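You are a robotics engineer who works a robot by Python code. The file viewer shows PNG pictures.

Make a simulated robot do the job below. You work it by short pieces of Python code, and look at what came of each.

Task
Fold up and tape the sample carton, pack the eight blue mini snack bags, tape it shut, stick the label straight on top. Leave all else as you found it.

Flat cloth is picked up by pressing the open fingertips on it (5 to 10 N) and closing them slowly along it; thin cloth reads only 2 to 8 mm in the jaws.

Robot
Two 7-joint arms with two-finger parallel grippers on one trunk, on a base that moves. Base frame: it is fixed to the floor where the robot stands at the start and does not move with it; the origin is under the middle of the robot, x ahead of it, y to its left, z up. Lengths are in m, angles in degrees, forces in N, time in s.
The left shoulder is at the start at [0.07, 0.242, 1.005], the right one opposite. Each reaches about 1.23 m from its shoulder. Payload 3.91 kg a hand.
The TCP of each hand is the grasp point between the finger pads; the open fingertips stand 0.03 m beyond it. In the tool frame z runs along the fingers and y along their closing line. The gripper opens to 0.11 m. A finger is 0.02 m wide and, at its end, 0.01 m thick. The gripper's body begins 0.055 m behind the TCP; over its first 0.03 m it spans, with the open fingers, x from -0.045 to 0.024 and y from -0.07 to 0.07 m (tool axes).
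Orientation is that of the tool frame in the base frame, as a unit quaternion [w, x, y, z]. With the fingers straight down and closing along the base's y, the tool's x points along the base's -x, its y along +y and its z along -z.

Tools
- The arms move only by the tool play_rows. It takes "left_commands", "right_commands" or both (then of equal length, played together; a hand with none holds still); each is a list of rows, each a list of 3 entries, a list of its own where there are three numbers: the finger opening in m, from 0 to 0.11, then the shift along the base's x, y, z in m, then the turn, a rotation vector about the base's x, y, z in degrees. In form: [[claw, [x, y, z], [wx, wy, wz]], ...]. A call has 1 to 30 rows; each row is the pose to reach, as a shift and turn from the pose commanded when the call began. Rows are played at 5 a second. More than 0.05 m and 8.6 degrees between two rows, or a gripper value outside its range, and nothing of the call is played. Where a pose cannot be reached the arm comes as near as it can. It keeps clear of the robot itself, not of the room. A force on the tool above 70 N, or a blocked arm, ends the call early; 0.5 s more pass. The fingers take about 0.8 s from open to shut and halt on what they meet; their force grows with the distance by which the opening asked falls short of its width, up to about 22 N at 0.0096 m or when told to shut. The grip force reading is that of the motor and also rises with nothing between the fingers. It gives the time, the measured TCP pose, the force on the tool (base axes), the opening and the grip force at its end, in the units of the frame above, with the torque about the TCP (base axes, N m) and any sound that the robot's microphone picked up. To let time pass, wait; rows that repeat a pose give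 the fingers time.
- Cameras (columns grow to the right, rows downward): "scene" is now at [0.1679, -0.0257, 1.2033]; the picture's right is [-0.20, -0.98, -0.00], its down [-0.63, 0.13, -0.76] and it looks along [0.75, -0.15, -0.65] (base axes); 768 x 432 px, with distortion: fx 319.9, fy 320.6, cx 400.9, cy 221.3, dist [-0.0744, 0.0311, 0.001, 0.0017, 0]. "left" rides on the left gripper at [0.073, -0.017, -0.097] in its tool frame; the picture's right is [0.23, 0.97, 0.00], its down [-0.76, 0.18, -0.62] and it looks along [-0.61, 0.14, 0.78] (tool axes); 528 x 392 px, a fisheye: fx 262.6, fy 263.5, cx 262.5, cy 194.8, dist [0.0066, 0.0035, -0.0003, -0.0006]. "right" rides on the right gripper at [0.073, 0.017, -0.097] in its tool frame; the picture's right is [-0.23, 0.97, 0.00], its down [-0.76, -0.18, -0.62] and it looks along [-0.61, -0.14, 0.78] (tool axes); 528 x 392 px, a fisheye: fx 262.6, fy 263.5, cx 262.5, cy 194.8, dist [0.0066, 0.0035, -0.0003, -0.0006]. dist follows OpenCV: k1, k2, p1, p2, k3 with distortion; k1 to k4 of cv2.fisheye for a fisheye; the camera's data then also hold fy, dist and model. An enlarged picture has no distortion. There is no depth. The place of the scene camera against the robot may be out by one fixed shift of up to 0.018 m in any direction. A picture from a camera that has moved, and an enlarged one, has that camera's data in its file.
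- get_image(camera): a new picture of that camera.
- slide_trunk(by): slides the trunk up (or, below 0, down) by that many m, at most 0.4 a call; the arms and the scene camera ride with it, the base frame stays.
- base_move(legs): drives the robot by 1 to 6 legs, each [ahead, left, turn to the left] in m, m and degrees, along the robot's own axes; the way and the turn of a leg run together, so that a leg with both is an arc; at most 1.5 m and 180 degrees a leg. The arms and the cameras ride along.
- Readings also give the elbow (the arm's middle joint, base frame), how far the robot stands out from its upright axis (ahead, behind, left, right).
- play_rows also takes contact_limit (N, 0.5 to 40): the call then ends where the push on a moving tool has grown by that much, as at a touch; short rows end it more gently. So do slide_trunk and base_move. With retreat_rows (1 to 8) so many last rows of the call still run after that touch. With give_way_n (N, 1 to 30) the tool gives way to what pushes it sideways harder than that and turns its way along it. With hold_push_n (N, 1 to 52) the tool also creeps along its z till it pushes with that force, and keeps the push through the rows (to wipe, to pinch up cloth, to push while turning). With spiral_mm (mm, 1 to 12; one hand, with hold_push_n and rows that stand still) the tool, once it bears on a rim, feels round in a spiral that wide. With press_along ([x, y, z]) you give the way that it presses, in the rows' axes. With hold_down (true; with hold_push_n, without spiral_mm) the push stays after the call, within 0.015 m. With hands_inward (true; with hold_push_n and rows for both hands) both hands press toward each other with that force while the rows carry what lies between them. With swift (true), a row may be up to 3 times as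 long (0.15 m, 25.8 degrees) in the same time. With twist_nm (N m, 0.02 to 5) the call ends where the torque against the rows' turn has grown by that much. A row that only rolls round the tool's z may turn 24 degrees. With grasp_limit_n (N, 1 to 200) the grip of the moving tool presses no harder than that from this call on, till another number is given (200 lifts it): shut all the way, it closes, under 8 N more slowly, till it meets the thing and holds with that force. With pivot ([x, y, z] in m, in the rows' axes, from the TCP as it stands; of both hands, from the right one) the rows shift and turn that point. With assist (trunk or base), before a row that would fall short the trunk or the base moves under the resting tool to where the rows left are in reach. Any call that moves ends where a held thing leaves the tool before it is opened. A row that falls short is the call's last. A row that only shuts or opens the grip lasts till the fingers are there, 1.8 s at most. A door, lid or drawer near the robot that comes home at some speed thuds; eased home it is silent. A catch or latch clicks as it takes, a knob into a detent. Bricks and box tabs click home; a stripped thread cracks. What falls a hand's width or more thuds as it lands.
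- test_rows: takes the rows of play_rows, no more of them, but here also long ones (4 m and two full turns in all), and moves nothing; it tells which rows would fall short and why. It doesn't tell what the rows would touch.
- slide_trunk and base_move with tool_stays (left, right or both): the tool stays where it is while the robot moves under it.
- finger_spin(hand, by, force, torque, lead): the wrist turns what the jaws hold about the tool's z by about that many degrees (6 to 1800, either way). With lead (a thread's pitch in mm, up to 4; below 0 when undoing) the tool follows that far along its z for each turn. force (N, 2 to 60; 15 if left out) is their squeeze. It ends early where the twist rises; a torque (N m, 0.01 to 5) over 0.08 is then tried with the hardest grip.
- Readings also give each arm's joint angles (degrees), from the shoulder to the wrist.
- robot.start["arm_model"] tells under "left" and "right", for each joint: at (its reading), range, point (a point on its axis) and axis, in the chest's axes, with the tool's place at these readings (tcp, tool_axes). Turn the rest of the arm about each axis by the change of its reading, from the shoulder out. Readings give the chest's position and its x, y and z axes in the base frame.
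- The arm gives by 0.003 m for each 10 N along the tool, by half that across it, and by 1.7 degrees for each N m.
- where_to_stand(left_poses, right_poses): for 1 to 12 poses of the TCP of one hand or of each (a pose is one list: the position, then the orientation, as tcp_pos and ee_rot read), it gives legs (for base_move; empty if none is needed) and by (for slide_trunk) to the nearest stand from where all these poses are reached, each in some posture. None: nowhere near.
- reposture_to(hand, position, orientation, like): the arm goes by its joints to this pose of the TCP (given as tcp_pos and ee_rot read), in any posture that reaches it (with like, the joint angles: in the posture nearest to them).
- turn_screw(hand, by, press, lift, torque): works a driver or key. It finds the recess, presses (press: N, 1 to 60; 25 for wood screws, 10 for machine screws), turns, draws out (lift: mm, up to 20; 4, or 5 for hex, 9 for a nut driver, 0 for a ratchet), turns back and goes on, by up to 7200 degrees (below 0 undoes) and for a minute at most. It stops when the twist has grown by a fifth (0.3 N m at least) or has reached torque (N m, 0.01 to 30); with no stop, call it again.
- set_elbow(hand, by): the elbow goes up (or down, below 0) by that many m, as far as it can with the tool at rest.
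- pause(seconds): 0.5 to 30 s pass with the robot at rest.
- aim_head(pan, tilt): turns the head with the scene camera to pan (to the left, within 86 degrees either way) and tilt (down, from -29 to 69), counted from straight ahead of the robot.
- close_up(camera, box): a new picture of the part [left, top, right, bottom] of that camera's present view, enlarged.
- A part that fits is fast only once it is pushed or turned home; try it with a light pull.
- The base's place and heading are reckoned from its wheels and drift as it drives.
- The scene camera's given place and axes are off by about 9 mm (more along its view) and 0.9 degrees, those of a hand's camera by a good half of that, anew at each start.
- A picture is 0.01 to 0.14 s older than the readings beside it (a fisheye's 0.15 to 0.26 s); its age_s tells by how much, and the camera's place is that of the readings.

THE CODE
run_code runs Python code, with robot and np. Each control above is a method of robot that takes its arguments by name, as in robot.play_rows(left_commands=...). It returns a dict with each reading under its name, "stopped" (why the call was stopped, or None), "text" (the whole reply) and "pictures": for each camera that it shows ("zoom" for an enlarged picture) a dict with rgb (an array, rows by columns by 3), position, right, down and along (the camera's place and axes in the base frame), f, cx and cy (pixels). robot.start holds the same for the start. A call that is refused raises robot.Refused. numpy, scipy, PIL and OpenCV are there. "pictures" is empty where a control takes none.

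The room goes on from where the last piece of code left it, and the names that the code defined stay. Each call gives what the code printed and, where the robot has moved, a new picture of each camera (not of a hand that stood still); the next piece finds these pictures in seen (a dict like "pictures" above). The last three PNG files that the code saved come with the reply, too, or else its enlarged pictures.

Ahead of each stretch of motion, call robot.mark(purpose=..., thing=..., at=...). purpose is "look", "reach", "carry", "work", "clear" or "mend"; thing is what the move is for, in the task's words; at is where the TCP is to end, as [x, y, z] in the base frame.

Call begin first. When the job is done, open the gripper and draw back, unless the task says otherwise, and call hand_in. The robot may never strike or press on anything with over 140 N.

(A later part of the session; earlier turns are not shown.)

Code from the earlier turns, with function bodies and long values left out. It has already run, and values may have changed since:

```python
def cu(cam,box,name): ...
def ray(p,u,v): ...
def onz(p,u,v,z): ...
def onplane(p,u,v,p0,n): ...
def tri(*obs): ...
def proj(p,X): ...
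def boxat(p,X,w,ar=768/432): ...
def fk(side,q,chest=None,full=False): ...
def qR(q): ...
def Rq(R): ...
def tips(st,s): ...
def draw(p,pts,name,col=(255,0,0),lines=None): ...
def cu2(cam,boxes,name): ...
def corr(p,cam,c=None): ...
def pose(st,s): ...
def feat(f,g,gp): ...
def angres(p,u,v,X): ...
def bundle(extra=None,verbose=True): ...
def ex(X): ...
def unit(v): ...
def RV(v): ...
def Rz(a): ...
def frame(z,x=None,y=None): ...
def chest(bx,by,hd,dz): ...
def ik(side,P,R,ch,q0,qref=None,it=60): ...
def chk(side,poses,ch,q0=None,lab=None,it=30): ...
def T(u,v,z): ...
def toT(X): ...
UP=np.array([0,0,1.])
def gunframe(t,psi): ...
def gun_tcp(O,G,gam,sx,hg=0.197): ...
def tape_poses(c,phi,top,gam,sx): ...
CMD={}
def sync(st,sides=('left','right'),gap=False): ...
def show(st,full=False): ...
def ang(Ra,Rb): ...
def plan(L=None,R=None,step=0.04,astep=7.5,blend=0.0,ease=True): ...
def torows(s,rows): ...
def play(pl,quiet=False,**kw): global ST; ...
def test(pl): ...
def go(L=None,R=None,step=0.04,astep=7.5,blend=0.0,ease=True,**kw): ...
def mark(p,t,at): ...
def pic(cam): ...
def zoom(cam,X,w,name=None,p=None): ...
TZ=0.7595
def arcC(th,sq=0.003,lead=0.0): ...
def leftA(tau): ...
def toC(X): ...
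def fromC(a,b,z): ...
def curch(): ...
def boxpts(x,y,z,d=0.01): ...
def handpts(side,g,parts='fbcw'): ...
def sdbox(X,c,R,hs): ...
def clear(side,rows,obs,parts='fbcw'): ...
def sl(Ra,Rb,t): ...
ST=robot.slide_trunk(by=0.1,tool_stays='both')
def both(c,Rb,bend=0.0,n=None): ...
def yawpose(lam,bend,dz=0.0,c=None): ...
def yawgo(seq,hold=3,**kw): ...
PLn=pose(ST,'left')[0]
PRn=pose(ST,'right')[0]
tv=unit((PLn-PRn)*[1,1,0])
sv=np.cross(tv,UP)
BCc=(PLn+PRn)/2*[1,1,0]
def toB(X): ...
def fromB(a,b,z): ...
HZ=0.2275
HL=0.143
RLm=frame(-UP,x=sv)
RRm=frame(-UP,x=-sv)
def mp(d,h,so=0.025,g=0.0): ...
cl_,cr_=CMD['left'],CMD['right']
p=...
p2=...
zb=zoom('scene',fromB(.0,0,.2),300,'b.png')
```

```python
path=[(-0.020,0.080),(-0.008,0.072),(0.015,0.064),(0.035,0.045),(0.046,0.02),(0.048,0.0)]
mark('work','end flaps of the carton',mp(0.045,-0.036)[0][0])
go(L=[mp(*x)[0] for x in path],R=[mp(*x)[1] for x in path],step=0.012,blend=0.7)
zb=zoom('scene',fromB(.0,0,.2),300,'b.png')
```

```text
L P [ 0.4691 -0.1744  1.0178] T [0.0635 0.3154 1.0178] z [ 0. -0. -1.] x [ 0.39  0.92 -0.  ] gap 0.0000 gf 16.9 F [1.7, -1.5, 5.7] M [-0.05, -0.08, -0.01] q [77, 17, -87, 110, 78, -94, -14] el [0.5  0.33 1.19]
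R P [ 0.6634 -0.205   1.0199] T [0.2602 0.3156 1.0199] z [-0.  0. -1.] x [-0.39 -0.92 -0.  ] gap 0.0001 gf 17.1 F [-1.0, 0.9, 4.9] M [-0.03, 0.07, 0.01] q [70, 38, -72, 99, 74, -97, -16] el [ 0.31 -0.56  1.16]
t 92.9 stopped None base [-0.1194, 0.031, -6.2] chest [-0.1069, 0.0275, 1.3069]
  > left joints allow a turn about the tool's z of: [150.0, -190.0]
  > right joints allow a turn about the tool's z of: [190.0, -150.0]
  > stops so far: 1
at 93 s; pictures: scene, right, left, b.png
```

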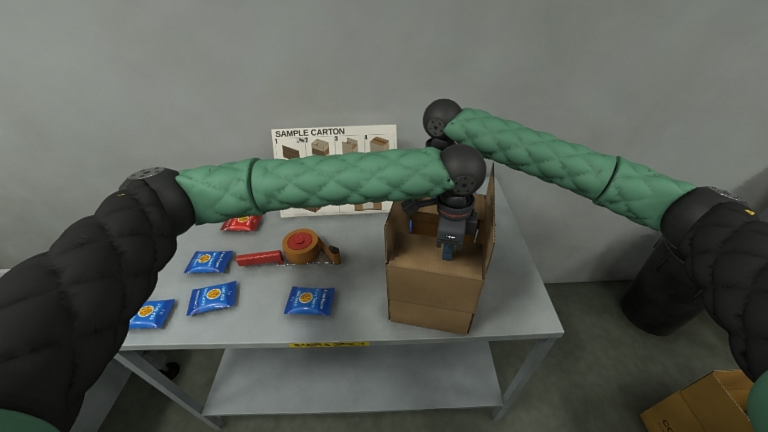

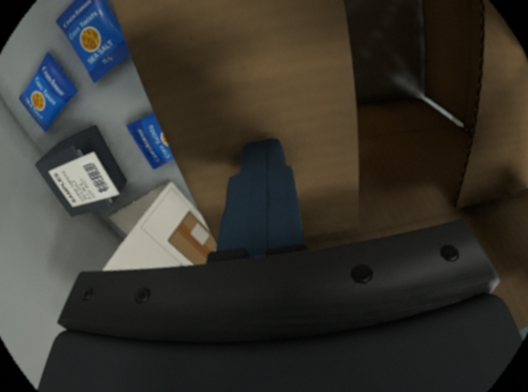

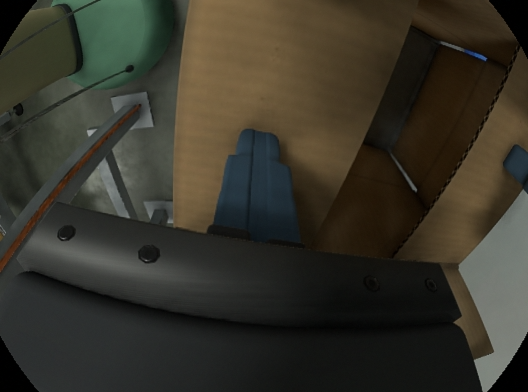

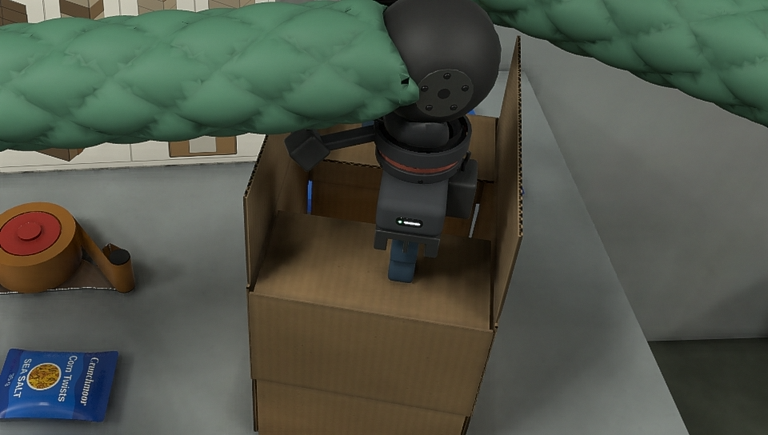

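```python
path=[(0.048,-0.018),(0.045,-0.036)]
go(L=[mp(*x)[0] for x in path],R=[mp(*x)[1] for x in path],step=0.005,ease=False,contact_limit=7)
zb=zoom('scene',fromB(.0,0,.2),300,'b.png')
```

```text
L P [ 0.4671 -0.1727  0.9835] T [0.0613 0.3168 0.9835] z [-0.  0. -1.] x [ 0.39  0.92 -0.  ] gap 0.0000 gf 17.7 F [0.1, 0.1, 5.4] M [0.04, 0.04, 0.01] q [75, 17, -89, 110, 75, -92, -14] el [0.5  0.33 1.17]
R P [ 0.6669 -0.2064  0.983 ] T [0.2639 0.3148 0.983 ] z [ 0.  0. -1.] x [-0.39 -0.92 -0.  ] gap 0.0001 gf 16.8 F [-0.7, 0.3, 5.0] M [-0.03, -0.01, -0.02] q [68, 38, -73, 98, 72, -95, -17] el [ 0.31 -0.56  1.15]
t 95.0 stopped None base [-0.1194, 0.031, -6.2] chest [-0.1062, 0.0263, 1.3081]
  > left joints allow a turn about the tool's z of: [160.0, -190.0]
  > right joints allow a turn about the tool's z of: [200.0, -150.0]
  > stops so far: 1
at 95 s; pictures: scene, right, left, b.png
```

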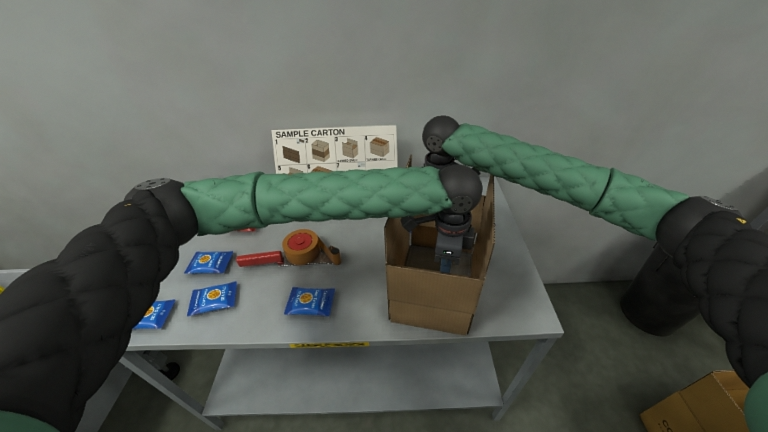

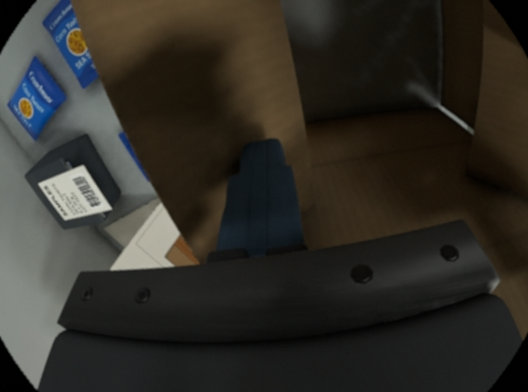

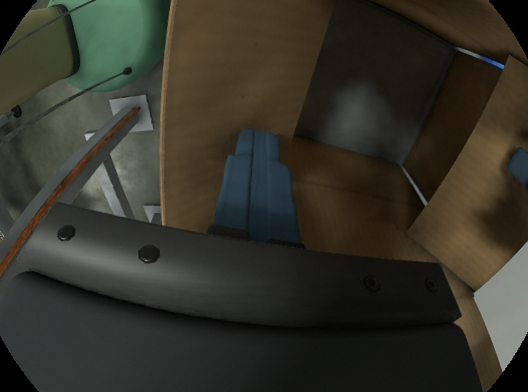

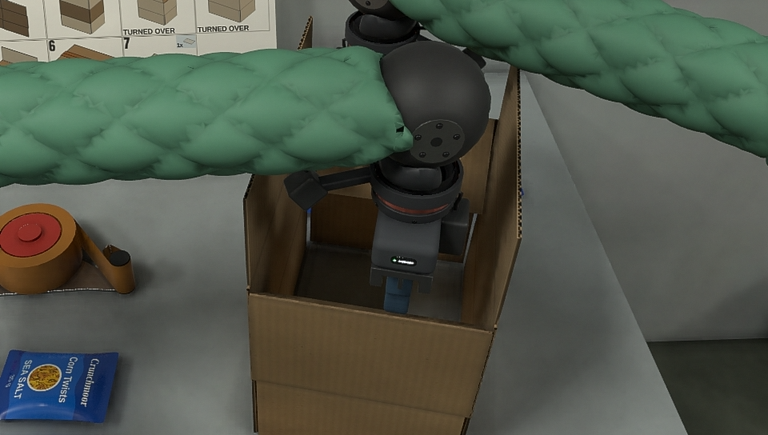

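```python
def tiltR(side,tau):
    sg=1 if side=='left' else -1
    z=-UP*np.cos(np.radians(tau))-sg*sv*np.sin(np.radians(tau))
    return frame(z,x=tv) if side=='left' else frame(z,x=-sv)
def tip(P,R,g=0.0): return (np.array(P)-R[:,2]*0.03,R,g)
RL2=tiltR('left',18); RR2=tiltR('right',18)
wl=[mp(0.045,0.06)[0],mp(0.045,0.125)[0],tip(fromB(0.07,0.08,HZ+0.135),sl(RLm,RL2,0.45)),tip(fromB(0.01,0.135,HZ+0.125),sl(RLm,RL2,0.9)),tip(fromB(0,0.135,HZ+0.09),RL2)]
wr=[mp(0.045,0.06)[1],mp(0.045,0.125)[1],tip(fromB(-0.07,-0.08,HZ+0.135),sl(RRm,RR2,0.45)),tip(fromB(-0.01,-0.135,HZ+0.125),sl(RRm,RR2,0.9)),tip(fromB(0,-0.135,HZ+0.09),RR2)]
pl_=plan(L=wl,R=wr,step=[0.02,0.03,0.04,0.04,0.03],blend=0.8)
fl=dict(fl=(fromB(0,.099,.165),np.array([tv,sv,UP]).T,[.14,.003,.168]),fr=(fromB(0,-.101,.165),np.array([tv,sv,UP]).T,[.14,.003,.168]))
for s in pl_: clear(s,pl_[s],fl)
def hh(p):
    from scipy.spatial import cKDTree
    d=[cKDTree(a[0]+handpts('left',a[2])@a[1].T).query(b[0]+handpts('right',b[2])@b[1].T)[0].min() for a,b in zip(p['left'],p['right'])]; print('hand-hand',round(min(d),3),int(np.argmin(d)))
hh(pl_); test(pl_)
```

```text
left {'fl': (0.021, 0), 'fr': (0.028, 0)}
right {'fl': (0.026, 0), 'fr': (0.0215, 19)}
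hand-hand 0.021 9
21 rows; every row is in reach
at 95 s; pictures: scene
```

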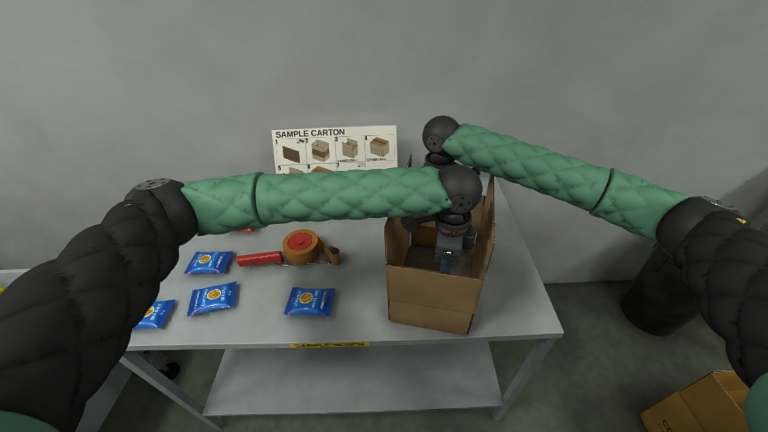

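```python
wl=[mp(0.048,0.05)[0],mp(0.035,0.125,0.01)[0],tip(fromB(0.09,0.085,HZ+0.135),sl(RLm,RL2,0.45)),tip(fromB(0.015,0.135,HZ+0.125),sl(RLm,RL2,0.9)),tip(fromB(0,0.132,HZ+0.09),RL2)]
wr=[mp(0.048,0.05)[1],mp(0.035,0.125,0.01)[1],tip(fromB(-0.09,-0.085,HZ+0.135),sl(RRm,RR2,0.45)),tip(fromB(-0.015,-0.135,HZ+0.125),sl(RRm,RR2,0.9)),tip(fromB(0,-0.134,HZ+0.09),RR2)]
pl_=plan(L=wl,R=wr,step=[0.02,0.03,0.04,0.04,0.03],blend=0.8); hh(pl_)
mark('reach','long flaps of the carton',wl[-1][0])
play(pl_)
zb=zoom('scene',fromB(.0,0,.2),300,'b.png')
```

```text
hand-hand 0.047 9
L P [ 0.6222 -0.0606  1.107 ] T [0.197  0.4518 1.107 ] z [-0.12 -0.28 -0.95] x [-0.92  0.39  0.  ] gap 0.0000 gf 17.1 F [0.2, 0.2, 0.3] M [0.0, -0.02, -0.04] q [76, 31, -74, 103, 91, -87, 52] el [0.47 0.46 1.2 ]
R P [ 0.5095 -0.3232  1.1066] T [0.1267 0.1748 1.1066] z [ 0.12  0.29 -0.95] x [-0.38 -0.87 -0.31] gap 0.0001 gf 17.0 F [0.0, 0.2, -0.2] M [-0.01, 0.02, -0.01] q [65, 64, -62, 122, 89, -83, -19] el [ 0.12 -0.71  1.21]
t 99.7 stopped None base [-0.1194, 0.031, -6.2] chest [-0.109, 0.0267, 1.3061]
  > left joints allow a turn about the tool's z of: [220.0, -120.0]
  > right joints allow a turn about the tool's z of: [190.0, -150.0]
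  > stops so far: 1
at 100 s; pictures: scene, right, left, b.png
```

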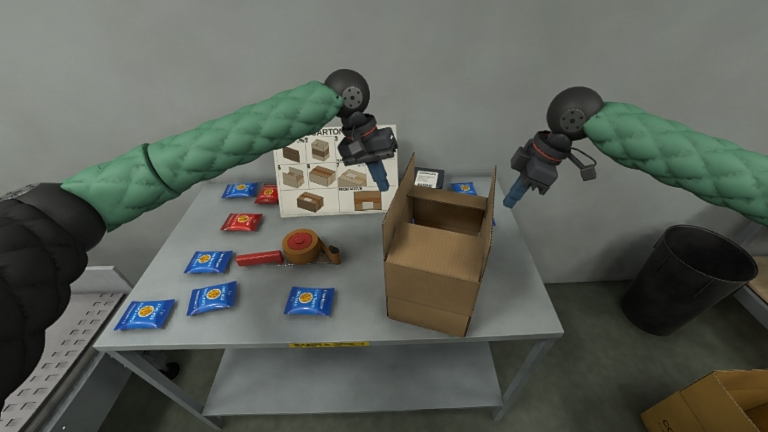

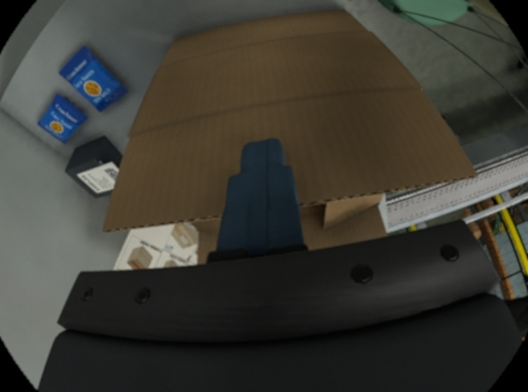

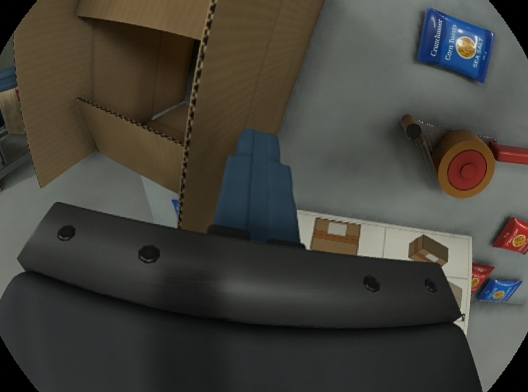

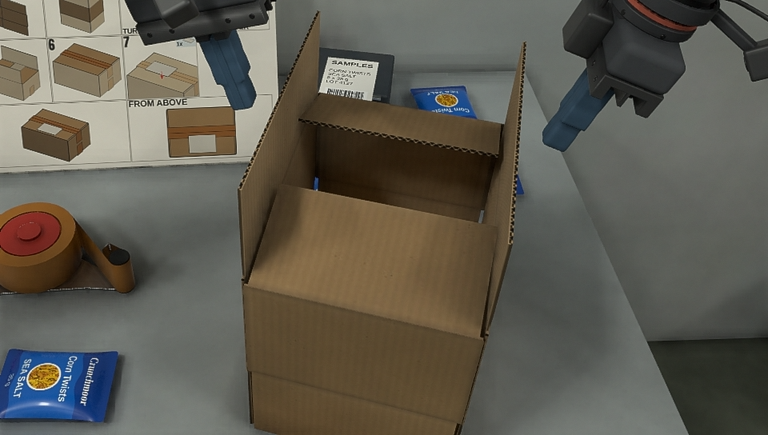

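```python
Q={n:toB(onz(zb,u,v,TZ+HZ)) for n,(u,v) in dict(nl=(245,284),nr=(486,338),fl=(317,93),fr=(503,123)).items()}
Q.update({n:toB(onz(zb,u,v,TZ+HZ+0.104)) for n,(u,v) in dict(tnl=(239,190),tfl=(318,11),tnr=(512,243),tfr=(525,42)).items()})
for n in Q: print(n,Q[n])
a=Q['nl']-Q['nr']; b=(Q['tnl']+Q['tnr']-Q['tfl']-Q['tfr'])/2; print(np.degrees(np.arctan2(a[0],a[1])),np.degrees(np.arctan2(b[1],b[0])))
```

```text
nl [0.1314 0.1033 0.2275]
nr [ 0.1466 -0.0984  0.2275]
fl [-0.1507  0.0916  0.2275]
fr [-0.1382 -0.1093  0.2275]
tnl [0.1263 0.1056 0.3315]
tfl [-0.1475  0.0928  0.3315]
tnr [ 0.1403 -0.0993  0.3315]
tfr [-0.1313 -0.1113  0.3315]
-4.309529407280696 2.603290679582467
at 100 s; pictures: none, as the robot has not moved
```

```python
BCc=fromB(-0.003,-0.003,0)*[1,1,0]; tv=Rz(-2.6)@tv; sv=np.cross(tv,UP); HW=0.101
RL2=tiltR('left',18); RR2=tiltR('right',18)
def Mp(d,h): return tip(fromB(0,HW-d,HZ+h),RL2),tip(fromB(0,-(HW-d),HZ+h),RR2)
path=[(-0.012,0.082),(0.02,0.071),(0.042,0.049),(0.051,0.027),(0.053,0.016)]
pl_=plan(L=[Mp(*x)[0] for x in path],R=[Mp(*x)[1] for x in path],step=0.011,blend=0.7); hh(pl_); test(pl_)
mark('work','long flaps of the carton',Mp(0.053,0.006)[0][0])
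play(pl_)
zb=zoom('scene',fromB(.0,0,.2),300,'b.png')
```

```text
hand-hand 0.04 12
13 rows; every row is in reach
** call ended off its aim or stopped
L P [ 0.621  -0.094   1.0952] T [0.201  0.4186 1.0952] z [-0.11 -0.23 -0.97] x [-0.91  0.42  0.  ] gap 0.0000 gf 0.0 F [7.0, 10.3, 5.0] M [0.21, -0.06, 0.01] q [77, 28, -76, 101, 89, -88, 53] el [0.48 0.43 1.2 ]
R P [ 0.5254 -0.2963  1.0883] T [0.1382 0.2038 1.0883] z [ 0.11  0.22 -0.97] x [-0.43 -0.87 -0.25] gap 0.0001 gf 17.4 F [-5.2, -11.1, 1.3] M [-0.26, 0.16, 0.03] q [65, 59, -63, 121, 84, -86, -12] el [ 0.15 -0.69  1.2 ]
t 101.7 stopped stopped in row 8 (left hand): the force on the tool passed its limit at 76 N (the readings are from after the stop); the commanded pose is now the measured one base [-0.1193, 0.0309, -6.2] chest [-0.107, 0.0254, 1.3045]
  > left joints allow a turn about the tool's z of: [220.0, -120.0]
  > right joints allow a turn about the tool's z of: [180.0, -160.0]
  > stops so far: 2, the hardest at 76 N
  > stopped in row 8 (left hand): the force on the tool passed its limit at 76 N (the readings are from after the stop); the commanded pose is now the measured one
at 102 s; hardest force stop 76 N; pictures: scene, right, left, b.png
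```

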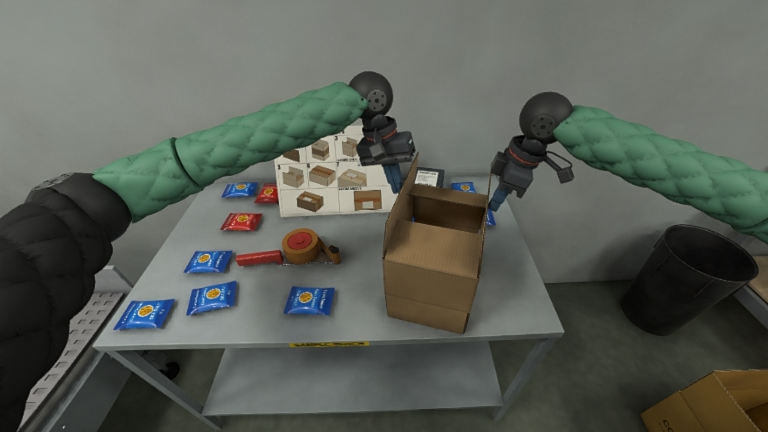

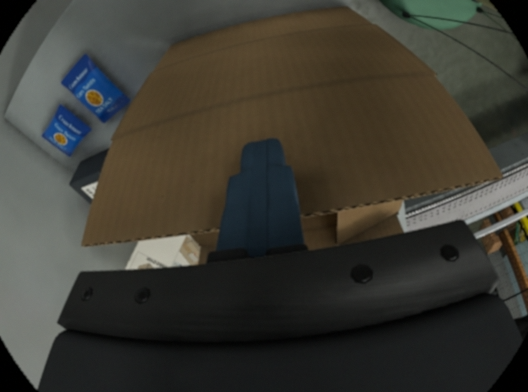

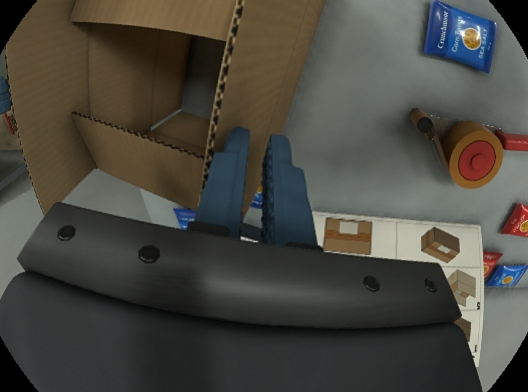

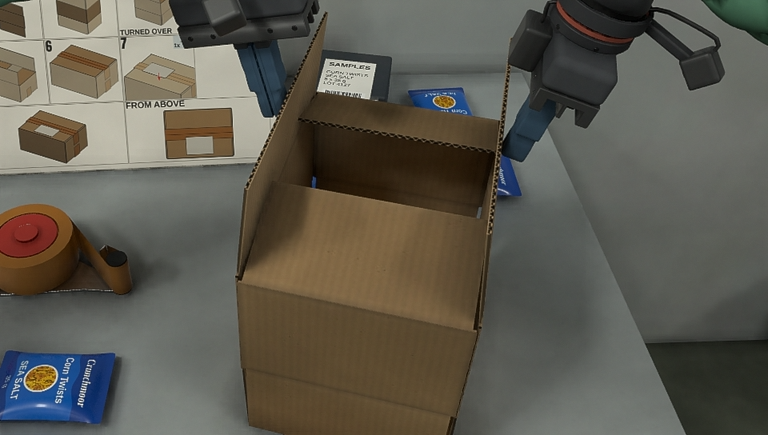

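```python
sync(ST); CMD['left'][2]=0.0; CMD['right'][2]=0.0
RL3=tiltR('left',25)
wl=[tip(fromB(0.0,HW+0.02,HZ+0.085),RL2),tip(fromB(0.06,HW+0.026,HZ+0.085),RL3)]
wr=[tip(fromB(0,-HW-0.022,HZ+0.085),RR2),tip(fromB(0,-HW-0.015,HZ+0.135),sl(RR2,tiltR('right',0),0.5),0.05)]
mark('mend','long flaps of the carton',wl[-1][0])
go(L=wl,R=wr,step=[0.01,0.025])
zb=zoom('scene',fromB(.0,0,.2),300,'b.png')
```

```text
L P [ 0.5704 -0.0428  1.0982] T [0.143  0.4612 1.0982] z [-0.19 -0.39 -0.9 ] x [-0.9   0.44 -0.  ] gap 0.0000 gf 0.1 F [-0.2, 0.2, -0.9] M [0.01, 0.02, -0.03] q [71, 36, -70, 110, 94, -83, 51] el [0.45 0.5  1.17]
R P [ 0.5144 -0.298   1.1508] T [0.1276 0.2004 1.1508] z [ 0.07  0.15 -0.99] x [-0.43 -0.89 -0.16] gap 0.0497 gf 0.0 F [-0.1, -1.0, 0.5] M [-0.01, -0.02, 0.0] q [70, 58, -62, 121, 88, -95, -10] el [ 0.17 -0.69  1.22]
t 104.1 stopped None base [-0.1195, 0.031, -6.2] chest [-0.1085, 0.0263, 1.3055]
  > left joints allow a turn about the tool's z of: [220.0, -120.0]
  > right joints allow a turn about the tool's z of: [180.0, -160.0]
  > stops so far: 2, the hardest at 76 N
at 104 s; pictures: scene, right, left, b.png
```

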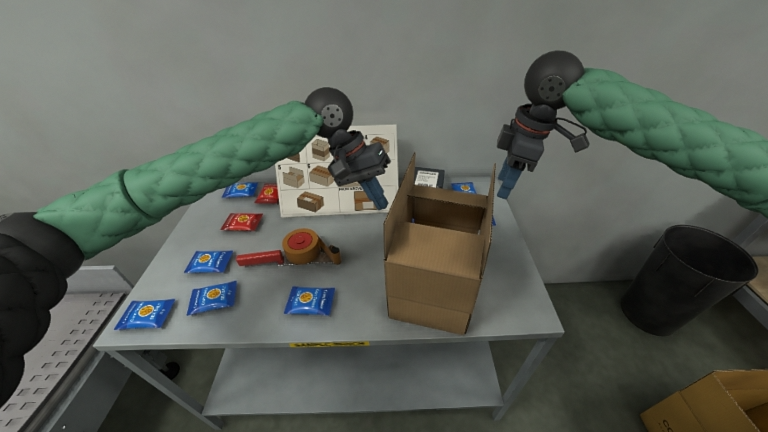

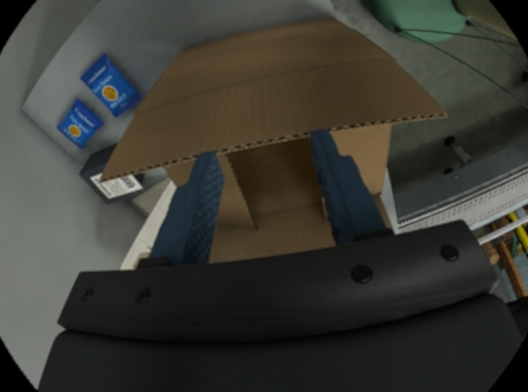

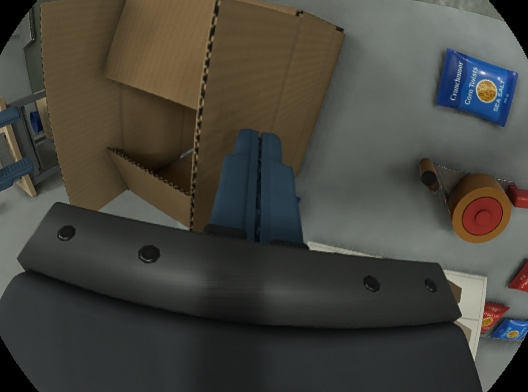

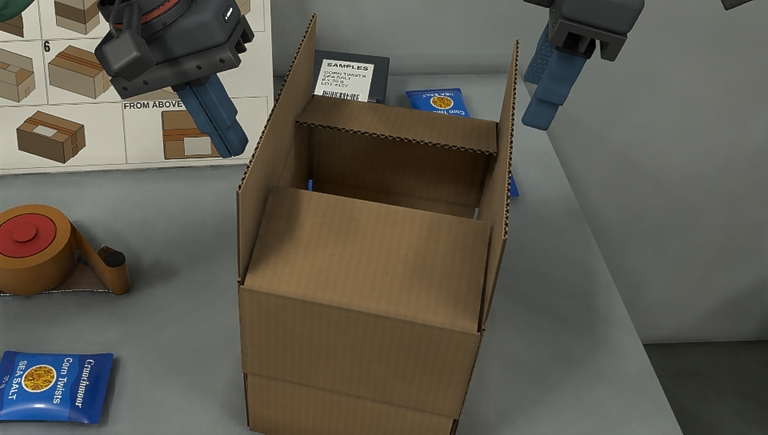

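```python
Q={n:toB(onz(zb,u,v,TZ+HZ)) for n,(u,v) in dict(nl=(240,287),nr=(481,333),fl=(313,95),fr=(498,123)).items()}
Q.update({n:toB(onz(zb,u,v,TZ+HZ+0.104)) for n,(u,v) in dict(tnl=(238,193),tfl=(314,13),tnr=(506,237),tfr=(517,39)).items()})
for n in Q: print(n,Q[n])
a=Q['nl']-Q['nr']; b=(Q['tnl']+Q['tnr']-Q['tfl']-Q['tfr'])/2; print(np.degrees(np.arctan2(a[0],a[1])),np.degrees(np.arctan2(b[1],b[0])))
lp=corr(seen['left'],'left'); rp=corr(seen['right'],'right')
print('near minor tip right',toB(tri((zb,490,222),(lp,104,76))[0]),tri((zb,490,222),(lp,104,76))[1])
print('far minor tip right',toB(tri((zb,496,152),(lp,107,148))[0]),tri((zb,496,152),(lp,107,148))[1])
print('far minor tip left',toB(tri((zb,296,121),(rp,258,229))[0]),tri((zb,296,121),(rp,258,229))[1])
print('right major near',toB(tri((zb,506,237),(rp,447,117))[0]),'far',toB(tri((zb,517,39),(rp,100,181))[0]))
```

```text
nl [0.1404 0.1    0.2275]
nr [ 0.1383 -0.1012  0.2275]
fl [-0.1435  0.1004  0.2275]
fr [-0.1434 -0.0995  0.2275]
tnl [0.1348 0.0996 0.3315]
tfl [-0.14    0.1016  0.3315]
tnr [ 0.1313 -0.1012  0.3315]
tfr [-0.1414 -0.0988  0.3315]
0.5869177743330943 -0.4525681443145904
near minor tip right [ 0.0439 -0.0967  0.2601] [0.0006, 0.0006]
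far minor tip right [-0.0503 -0.0963  0.2624] [0.0002, 0.0002]
far minor tip left [-0.0495  0.0971  0.2611] [0.0014, 0.0014]
right major near [ 0.1339 -0.1007  0.3341] far [-0.1413 -0.0991  0.3309]
at 104 s; pictures: none, as the robot has not moved
```

```python
BCc=fromB(-0.002,0,0)*[1,1,0]; tv=Rz(0.4)@tv; sv=np.cross(tv,UP)
RRm=frame(-UP,x=-sv)
mark('mend','end flaps of the carton',fromB(-0.001,-0.045,HZ+0.03))
go(R=[tip(fromB(-0.001,-0.07,HZ+0.128),RRm,0.10),tip(fromB(-0.001,-0.045,HZ+0.10),RRm,0.11),tip(fromB(-0.001,-0.045,HZ+0.04),RRm,0.11)],step=0.025,blend=0.6,quiet=True)
go(R=[tip(fromB(-0.001,-0.045,HZ-0.001),RRm,0.11)],step=0.005,ease=False,contact_limit=9)
zb=zoom('scene',fromB(.0,0,.24),260,'b.png')
```

```text
L P [ 0.5707 -0.0426  1.098 ] T [0.1433 0.4615 1.098 ] z [-0.19 -0.39 -0.9 ] x [-0.9   0.44 -0.  ] gap 0.0000 gf 0.0 F [0.3, 0.0, 0.4] M [0.0, -0.03, -0.01] q [72, 36, -71, 110, 94, -82, 51] el [0.45 0.5  1.18]
R P [ 0.55   -0.2325  1.0163] T [0.1525 0.2707 1.0163] z [ 0.01  0.01 -1.  ] x [-0.43 -0.91 -0.01] gap 0.1092 gf 0.1 F [1.0, 0.0, 1.4] M [-0.03, -0.01, 0.08] q [66, 48, -71, 115, 75, -96, -7] el [ 0.24 -0.63  1.16]
t 108.7 stopped None base [-0.1194, 0.031, -6.2] chest [-0.1064, 0.0283, 1.3076]
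  > right joints allow a turn about the tool's z of: [180.0, -160.0]
  > stops so far: 2, the hardest at 76 N
at 109 s; pictures: scene, right, b.png
```

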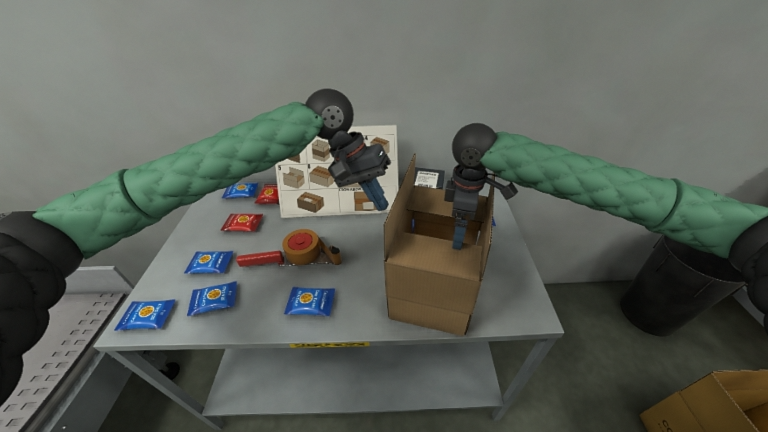

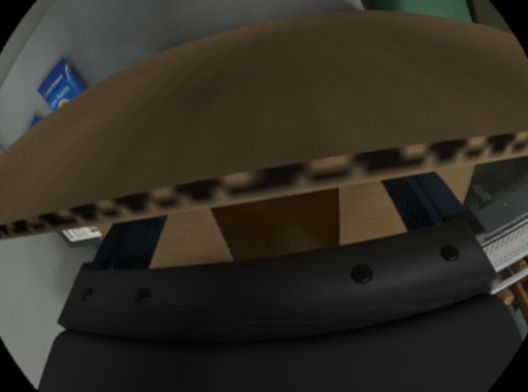

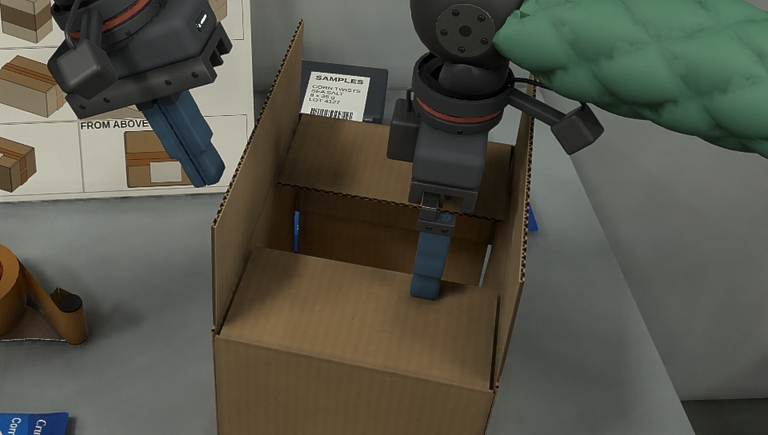

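```python
RL3=tiltR('left',30); TL=0.065
path=[(-0.011,0.089),(0.0135,0.081),(0.0315,0.067),(0.045,0.051),(0.056,0.034),(0.063,0.019),(0.067,0.0095)]
pl_=plan(L=[tip(fromB(TL,HW-d,HZ+h),RL3) for d,h in path],step=0.005,ease=False)
hh(dict(left=pl_['left'],right=[CMD['right']]*len(pl_['left']))); test(pl_)
mark('work','left long flap of the carton',pl_['left'][-1][0])
play(pl_,contact_limit=13)
zb=zoom('scene',fromB(.0,0,.2),300,'b.png')
```

```text
hand-hand 0.016 26
27 rows; every row is in reach
L P [ 0.5293 -0.1211  1.0241] T [0.1147 0.3775 1.0241] z [-0.22 -0.46 -0.86] x [-0.9   0.43 -0.  ] gap 0.0001 gf 0.1 F [2.1, 3.5, 7.2] M [0.06, -0.03, 0.03] q [66, 30, -74, 109, 89, -74, 55] el [0.45 0.45 1.12]
R P [ 0.5504 -0.2325  1.0179] T [0.1529 0.2708 1.0179] z [ 0.01  0.01 -1.  ] x [-0.43 -0.91 -0.01] gap 0.1094 gf 0.1 F [-0.1, -2.0, 2.6] M [-0.07, 0.01, -0.01] q [67, 48, -72, 115, 76, -96, -7] el [ 0.24 -0.63  1.17]
t 114.6 stopped None base [-0.1194, 0.031, -6.2] chest [-0.1079, 0.0273, 1.3059]
  > left joints allow a turn about the tool's z of: [220.0, -120.0]
  > stops so far: 2, the hardest at 76 N
at 115 s; pictures: scene, left, b.png
```

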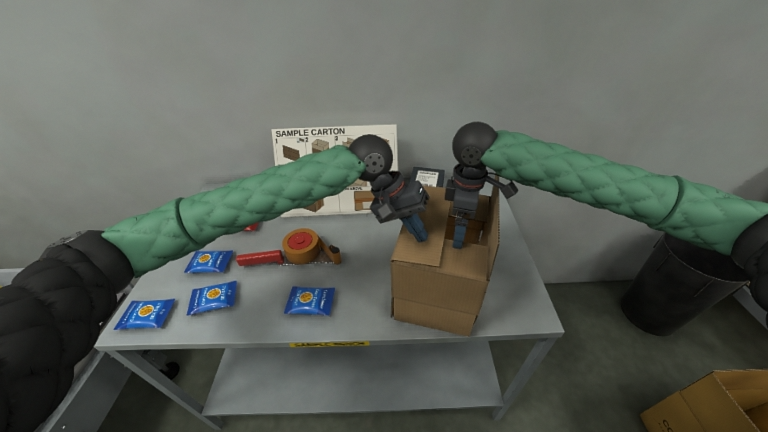

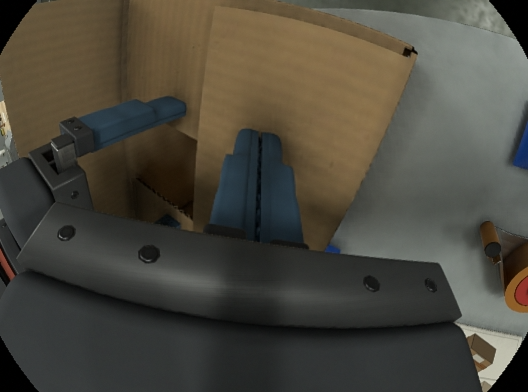

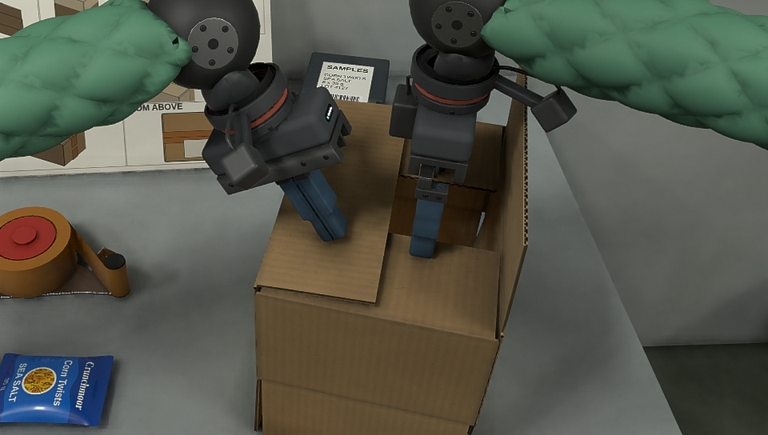

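```python
Q={n:toB(onz(zb,u,v,TZ+HZ)) for n,(u,v) in dict(nl=(256,290),nr=(502,338),fr=(513,126)).items()}
Q.update({n:toB(onz(zb,u,v,TZ+HZ+0.104)) for n,(u,v) in dict(tnr=(528,244)).items()})
Q.update({n:toB(onz(zb,u,v,TZ+HZ+0.005)) for n,(u,v) in dict(seamn=(377,301),seamm=(398,155)).items()})
for n in Q: print(n,Q[n])
RR3=tiltR('right',22); TR=-0.065
wr=[tip(fromB(-0.001,-0.045,HZ+0.02),RRm,0.11),tip(fromB(-0.01,-0.055,HZ+0.125),RRm,0.07),tip(fromB(-0.05,-0.13,HZ+0.13),sl(RRm,RR3,0.6),0.01),tip(fromB(TR,-0.146,HZ+0.095),RR3,0.0)]
pl_=plan(R=wr,step=[0.012,0.035,0.035,0.03],blend=0.7); test(pl_)
mark('reach','right long flap of the carton',wr[-1][0])
play(pl_)
zb=zoom('scene',fromB(.05,0,.16),300,'b.png')
```

```text
nl [0.1394 0.0881 0.2275]
nr [ 0.1399 -0.1163  0.2275]
fr [-0.1433 -0.1155  0.2275]
tnr [ 0.1353 -0.1152  0.3315]
seamn [ 0.1306 -0.0135  0.2325]
seamm [-0.0606 -0.0047  0.2325]
10 rows; every row is in reach
L P [ 0.5298 -0.1226  1.025 ] T [0.1154 0.3761 1.025 ] z [-0.22 -0.46 -0.86] x [-0.9   0.43 -0.  ] gap 0.0000 gf 0.1 F [0.1, 0.7, 6.1] M [0.01, -0.06, 0.02] q [66, 30, -74, 109, 89, -74, 54] el [0.45 0.45 1.12]
R P [ 0.559  -0.3604  1.11  ] T [0.1814 0.1458 1.11  ] z [ 0.16  0.34 -0.92] x [-0.39 -0.84 -0.38] gap 0.0002 gf 17.8 F [0.8, 0.1, 0.2] M [-0.02, 0.02, 0.0] q [63, 63, -58, 114, 90, -80, -24] el [ 0.12 -0.71  1.2 ]
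t 117.2 stopped None base [-0.1195, 0.031, -6.2] chest [-0.1079, 0.0267, 1.3073]
  > right joints allow a turn about the tool's z of: [190.0, -140.0]
  > stops so far: 2, the hardest at 76 N
at 117 s; pictures: scene, right, b.png
```

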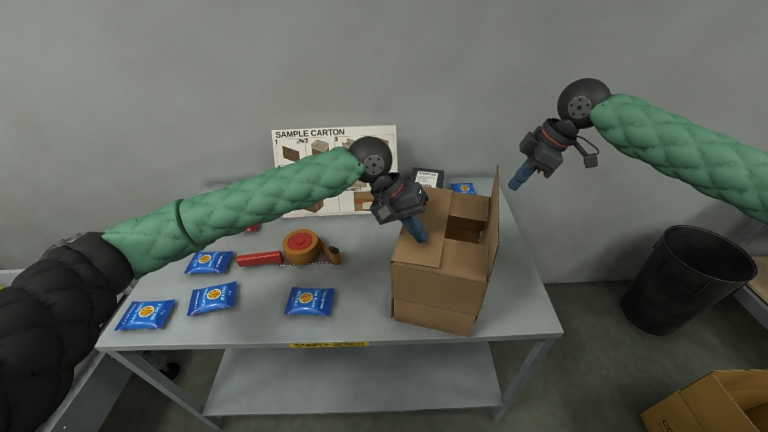

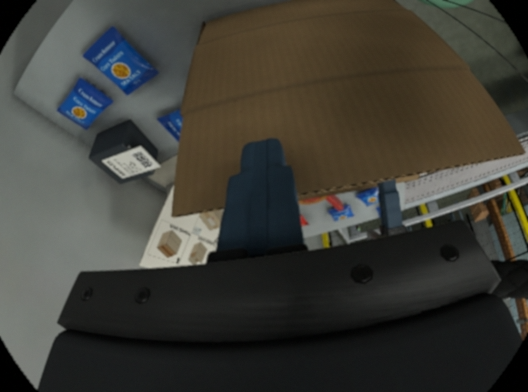

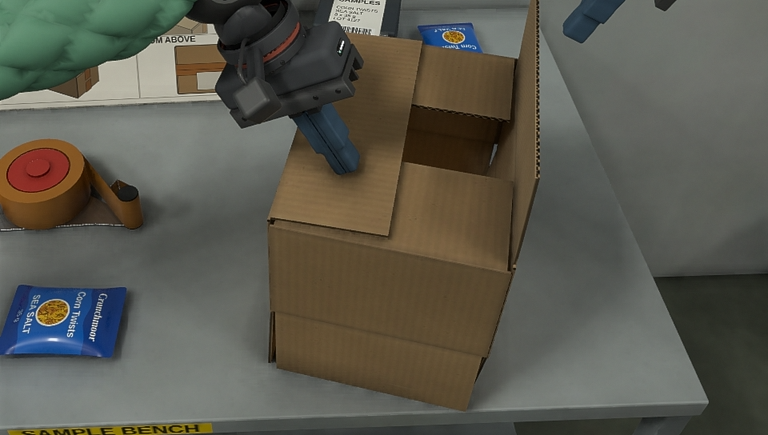

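```python
rp=corr(seen['right'],'right')
for z_ in (0.003,0.008):
  print({n:toB(onz(zb,u,v,TZ+HZ+z_)) for n,(u,v) in dict(nl=(271,219),seamn=(388,235),seamf=(421,41)).items()})
print({n:toB(onz(zb,u,v,TZ+HZ)) for n,(u,v) in dict(nl=(269,223),nr=(514,270),fr=(518,58),mnr=(512,182),mfr=(511,122)).items()})
print('foot',toB(onz(zb,272,362,TZ)),toB(onz(zb,466,409,TZ+0.003)),toB(onz(zb,277,367,TZ+0.003)))
print('right major tips',toB(onz(rp,173,216,TZ+HZ+0.104)),toB(onz(rp,521,156,TZ+HZ+0.104)),toB(onz(zb,539,178,TZ+HZ+0.104)))
```

```text
{'nl': array([0.1378, 0.0857, 0.2305]), 'seamn': array([ 0.1311, -0.0135,  0.2305]), 'seamf': array([-0.1434, -0.006 ,  0.2305])}
{'nl': array([0.1419, 0.0845, 0.2355]), 'seamn': array([ 0.1352, -0.0138,  0.2355]), 'seamf': array([-0.1366, -0.0064,  0.2355])}
{'nl': array([0.1401, 0.0869, 0.2275]), 'nr': array([ 0.1398, -0.1175,  0.2275]), 'fr': array([-0.1424, -0.1094,  0.2275]), 'mnr': array([ 0.0417, -0.1115,  0.2275]), 'mfr': array([-0.0387, -0.1069,  0.2275])}
foot [0.1374 0.0893 0.    ] [ 0.1426 -0.1118  0.003 ] [0.1434 0.0823 0.003 ]
right major tips [-0.1348 -0.1103  0.3315] [ 0.1375 -0.1117  0.3315] [ 0.1366 -0.116   0.3315]
at 117 s; pictures: none, as the robot has not moved
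```

```python
BCc=fromB(-0.001,-0.011,0)*[1,1,0]; tv=Rz(1.5)@tv; sv=np.cross(tv,UP)
RR3=tiltR('right',22)
path=[(-0.011,0.089),(0.0135,0.081),(0.0315,0.067),(0.045,0.051),(0.055,0.034),(0.061,0.019),(0.064,0.008)]
pl_=plan(R=[tip(fromB(TR,-(HW-d),HZ+h),RR3) for d,h in path],step=0.005,ease=False)
hh(dict(right=pl_['right'],left=[CMD['left']]*len(pl_['right'])))
mark('work','right long flap of the carton',pl_['right'][-1][0])
play(pl_,contact_limit=13)
zb=zoom('scene',fromB(.05,0,.16),300,'b.png')
```

```text
hand-hand 0.058 28
L P [ 0.5293 -0.1229  1.0247] T [0.1149 0.3757 1.0247] z [-0.22 -0.46 -0.86] x [-0.9   0.43 -0.  ] gap 0.0000 gf 0.0 F [0.5, -0.3, 4.0] M [-0.08, -0.03, 0.0] q [66, 30, -74, 109, 89, -74, 54] el [0.45 0.45 1.12]
R P [ 0.6036 -0.2713  1.0267] T [0.2115 0.2408 1.0267] z [ 0.16  0.36 -0.92] x [-0.37 -0.84 -0.39] gap 0.0002 gf 17.7 F [-4.5, 2.0, 7.5] M [0.07, 0.11, 0.0] q [60, 53, -63, 110, 82, -76, -22] el [ 0.19 -0.66  1.15]
t 123.4 stopped None base [-0.1195, 0.031, -6.2] chest [-0.1087, 0.0268, 1.3061]
  > right joints allow a turn about the tool's z of: [190.0, -150.0]
  > stops so far: 2, the hardest at 76 N
at 123 s; pictures: scene, right, b.png
```

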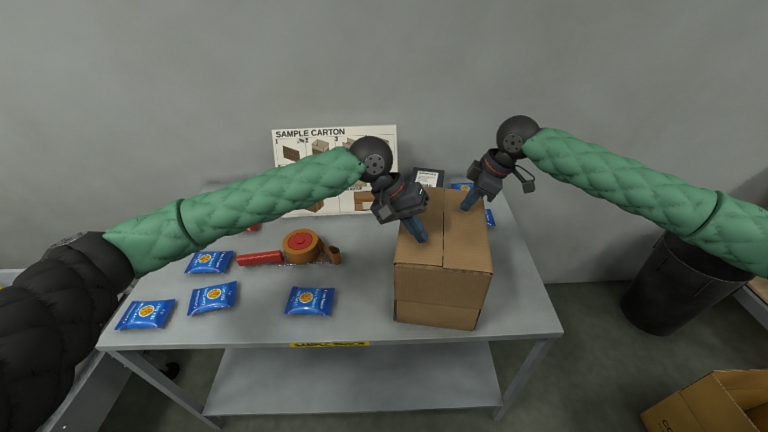

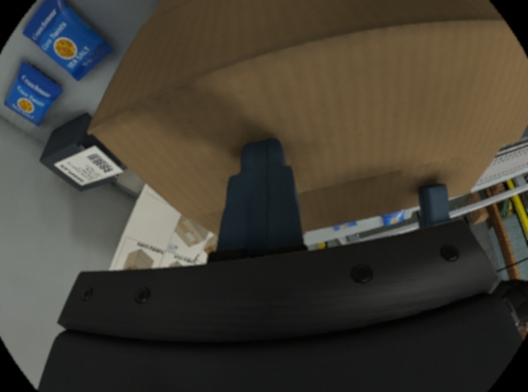

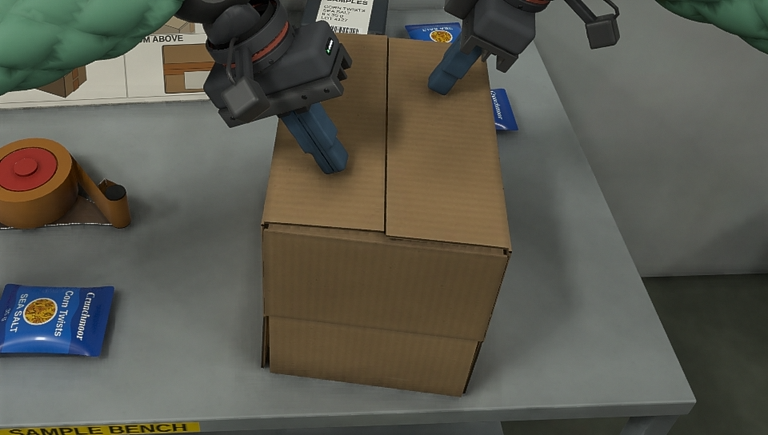

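```python
HT=HZ+0.004
Q={n:onz(zb,u,v,TZ+HT) for n,(u,v) in dict(nl=(263,222),nr=(510,250),snl=(385,231),snr=(386,236),sf=(387,35)).items()}
print({n:toB(x) for n,x in Q.items()})
sn=(Q['snl']+Q['snr'])/2; tv=unit((sn-Q['sf'])*[1,1,0]); sv=np.cross(tv,UP); BCc=(sn+Q['sf'])/2*[1,1,0]
print('len',np.linalg.norm(sn-Q['sf']),'az',np.degrees(np.arctan2(tv[1],tv[0])),toT(BCc)); print({n:toB(x) for n,x in Q.items()})
Pl,Rl,_=pose(ST,'left'); E=Pl+Rl@np.array([0,0.01,0.03]); print('E',toB(E),'Rtip',toB(pose(ST,'right')[0]+pose(ST,'right')[1][:,2]*.03))
```

```text
{'nl': array([0.1408, 0.0955, 0.2315]), 'nr': array([ 0.126 , -0.1083,  0.2315]), 'snl': array([ 0.1282, -0.0062,  0.2315]), 'snr': array([ 0.1334, -0.0076,  0.2315]), 'sf': array([-0.1456,  0.0252,  0.2315])}
len 0.2782862123847312 az 162.7315229156776 [0.1738 0.3075 0.    ]
{'nl': array([0.1373, 0.1029, 0.2315]), 'nr': array([ 0.1461, -0.1012,  0.2315]), 'snl': array([0.1365, 0.0004, 0.2315]), 'snr': array([ 0.1418, -0.0004,  0.2315]), 'sf': array([-0.1391, -0.    ,  0.2315])}
E [0.069  0.0523 0.2343] Rtip [-0.0483 -0.0491  0.2396]
at 123 s; pictures: none, as the robot has not moved
```

```python
def strad(tau,g,E):
    R=tiltR('left',tau); return (E-R@np.array([0,g/2+0.01,0.03]),R,g)
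Ec=CMD['left'][0]+CMD['left'][1]@np.array([0,0.01,0.03]); print(toB(Ec))
E1=fromB(0.069,0.0515,0.2335)
wl=[strad(30,0.02,Ec),strad(24,0.05,Ec),strad(15,0.075,(Ec+E1)/2),strad(8,0.083,E1)]
pl_=plan(L=wl,step=0.008,astep=3); hh(dict(left=pl_['left'],right=[CMD['right']]*len(pl_['left'])))
mark('work','long flaps of the carton',strad(0,0.083,E1)[0])
play(pl_,quiet=True)
go(L=[strad(0,0.083,fromB(0.069,0.0515,0.2315))],step=0.002,astep=2,ease=False,contact_limit=14)
zb=zoom('scene',fromB(.05,0,.16),300,'b.png')
```

```text
[0.0662 0.0542 0.232 ]
hand-hand 0.005 11
L P [ 0.5065 -0.1788  1.0234] T [0.1012 0.3169 1.0234] z [ 0.  0. -1.] x [-0.96  0.29  0.  ] gap 0.0834 gf 1.3 F [-0.9, 3.6, 9.5] M [0.34, -0.02, 0.04] q [78, 17, -86, 106, 78, -94, 78] el [0.5  0.33 1.19]
R P [ 0.605  -0.2726  1.0245] T [0.2131 0.2397 1.0245] z [ 0.16  0.35 -0.92] x [-0.37 -0.84 -0.38] gap 0.0002 gf 17.2 F [-1.8, -1.9, 5.5] M [-0.07, -0.01, 0.04] q [61, 53, -63, 110, 82, -77, -21] el [ 0.19 -0.66  1.15]
t 127.7 stopped None base [-0.1195, 0.031, -6.2] chest [-0.1096, 0.0251, 1.3065]
  > left joints allow a turn about the tool's z of: [250.0, -100.0]
  > stops so far: 2, the hardest at 76 N
at 128 s; pictures: scene, left, b.png
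```

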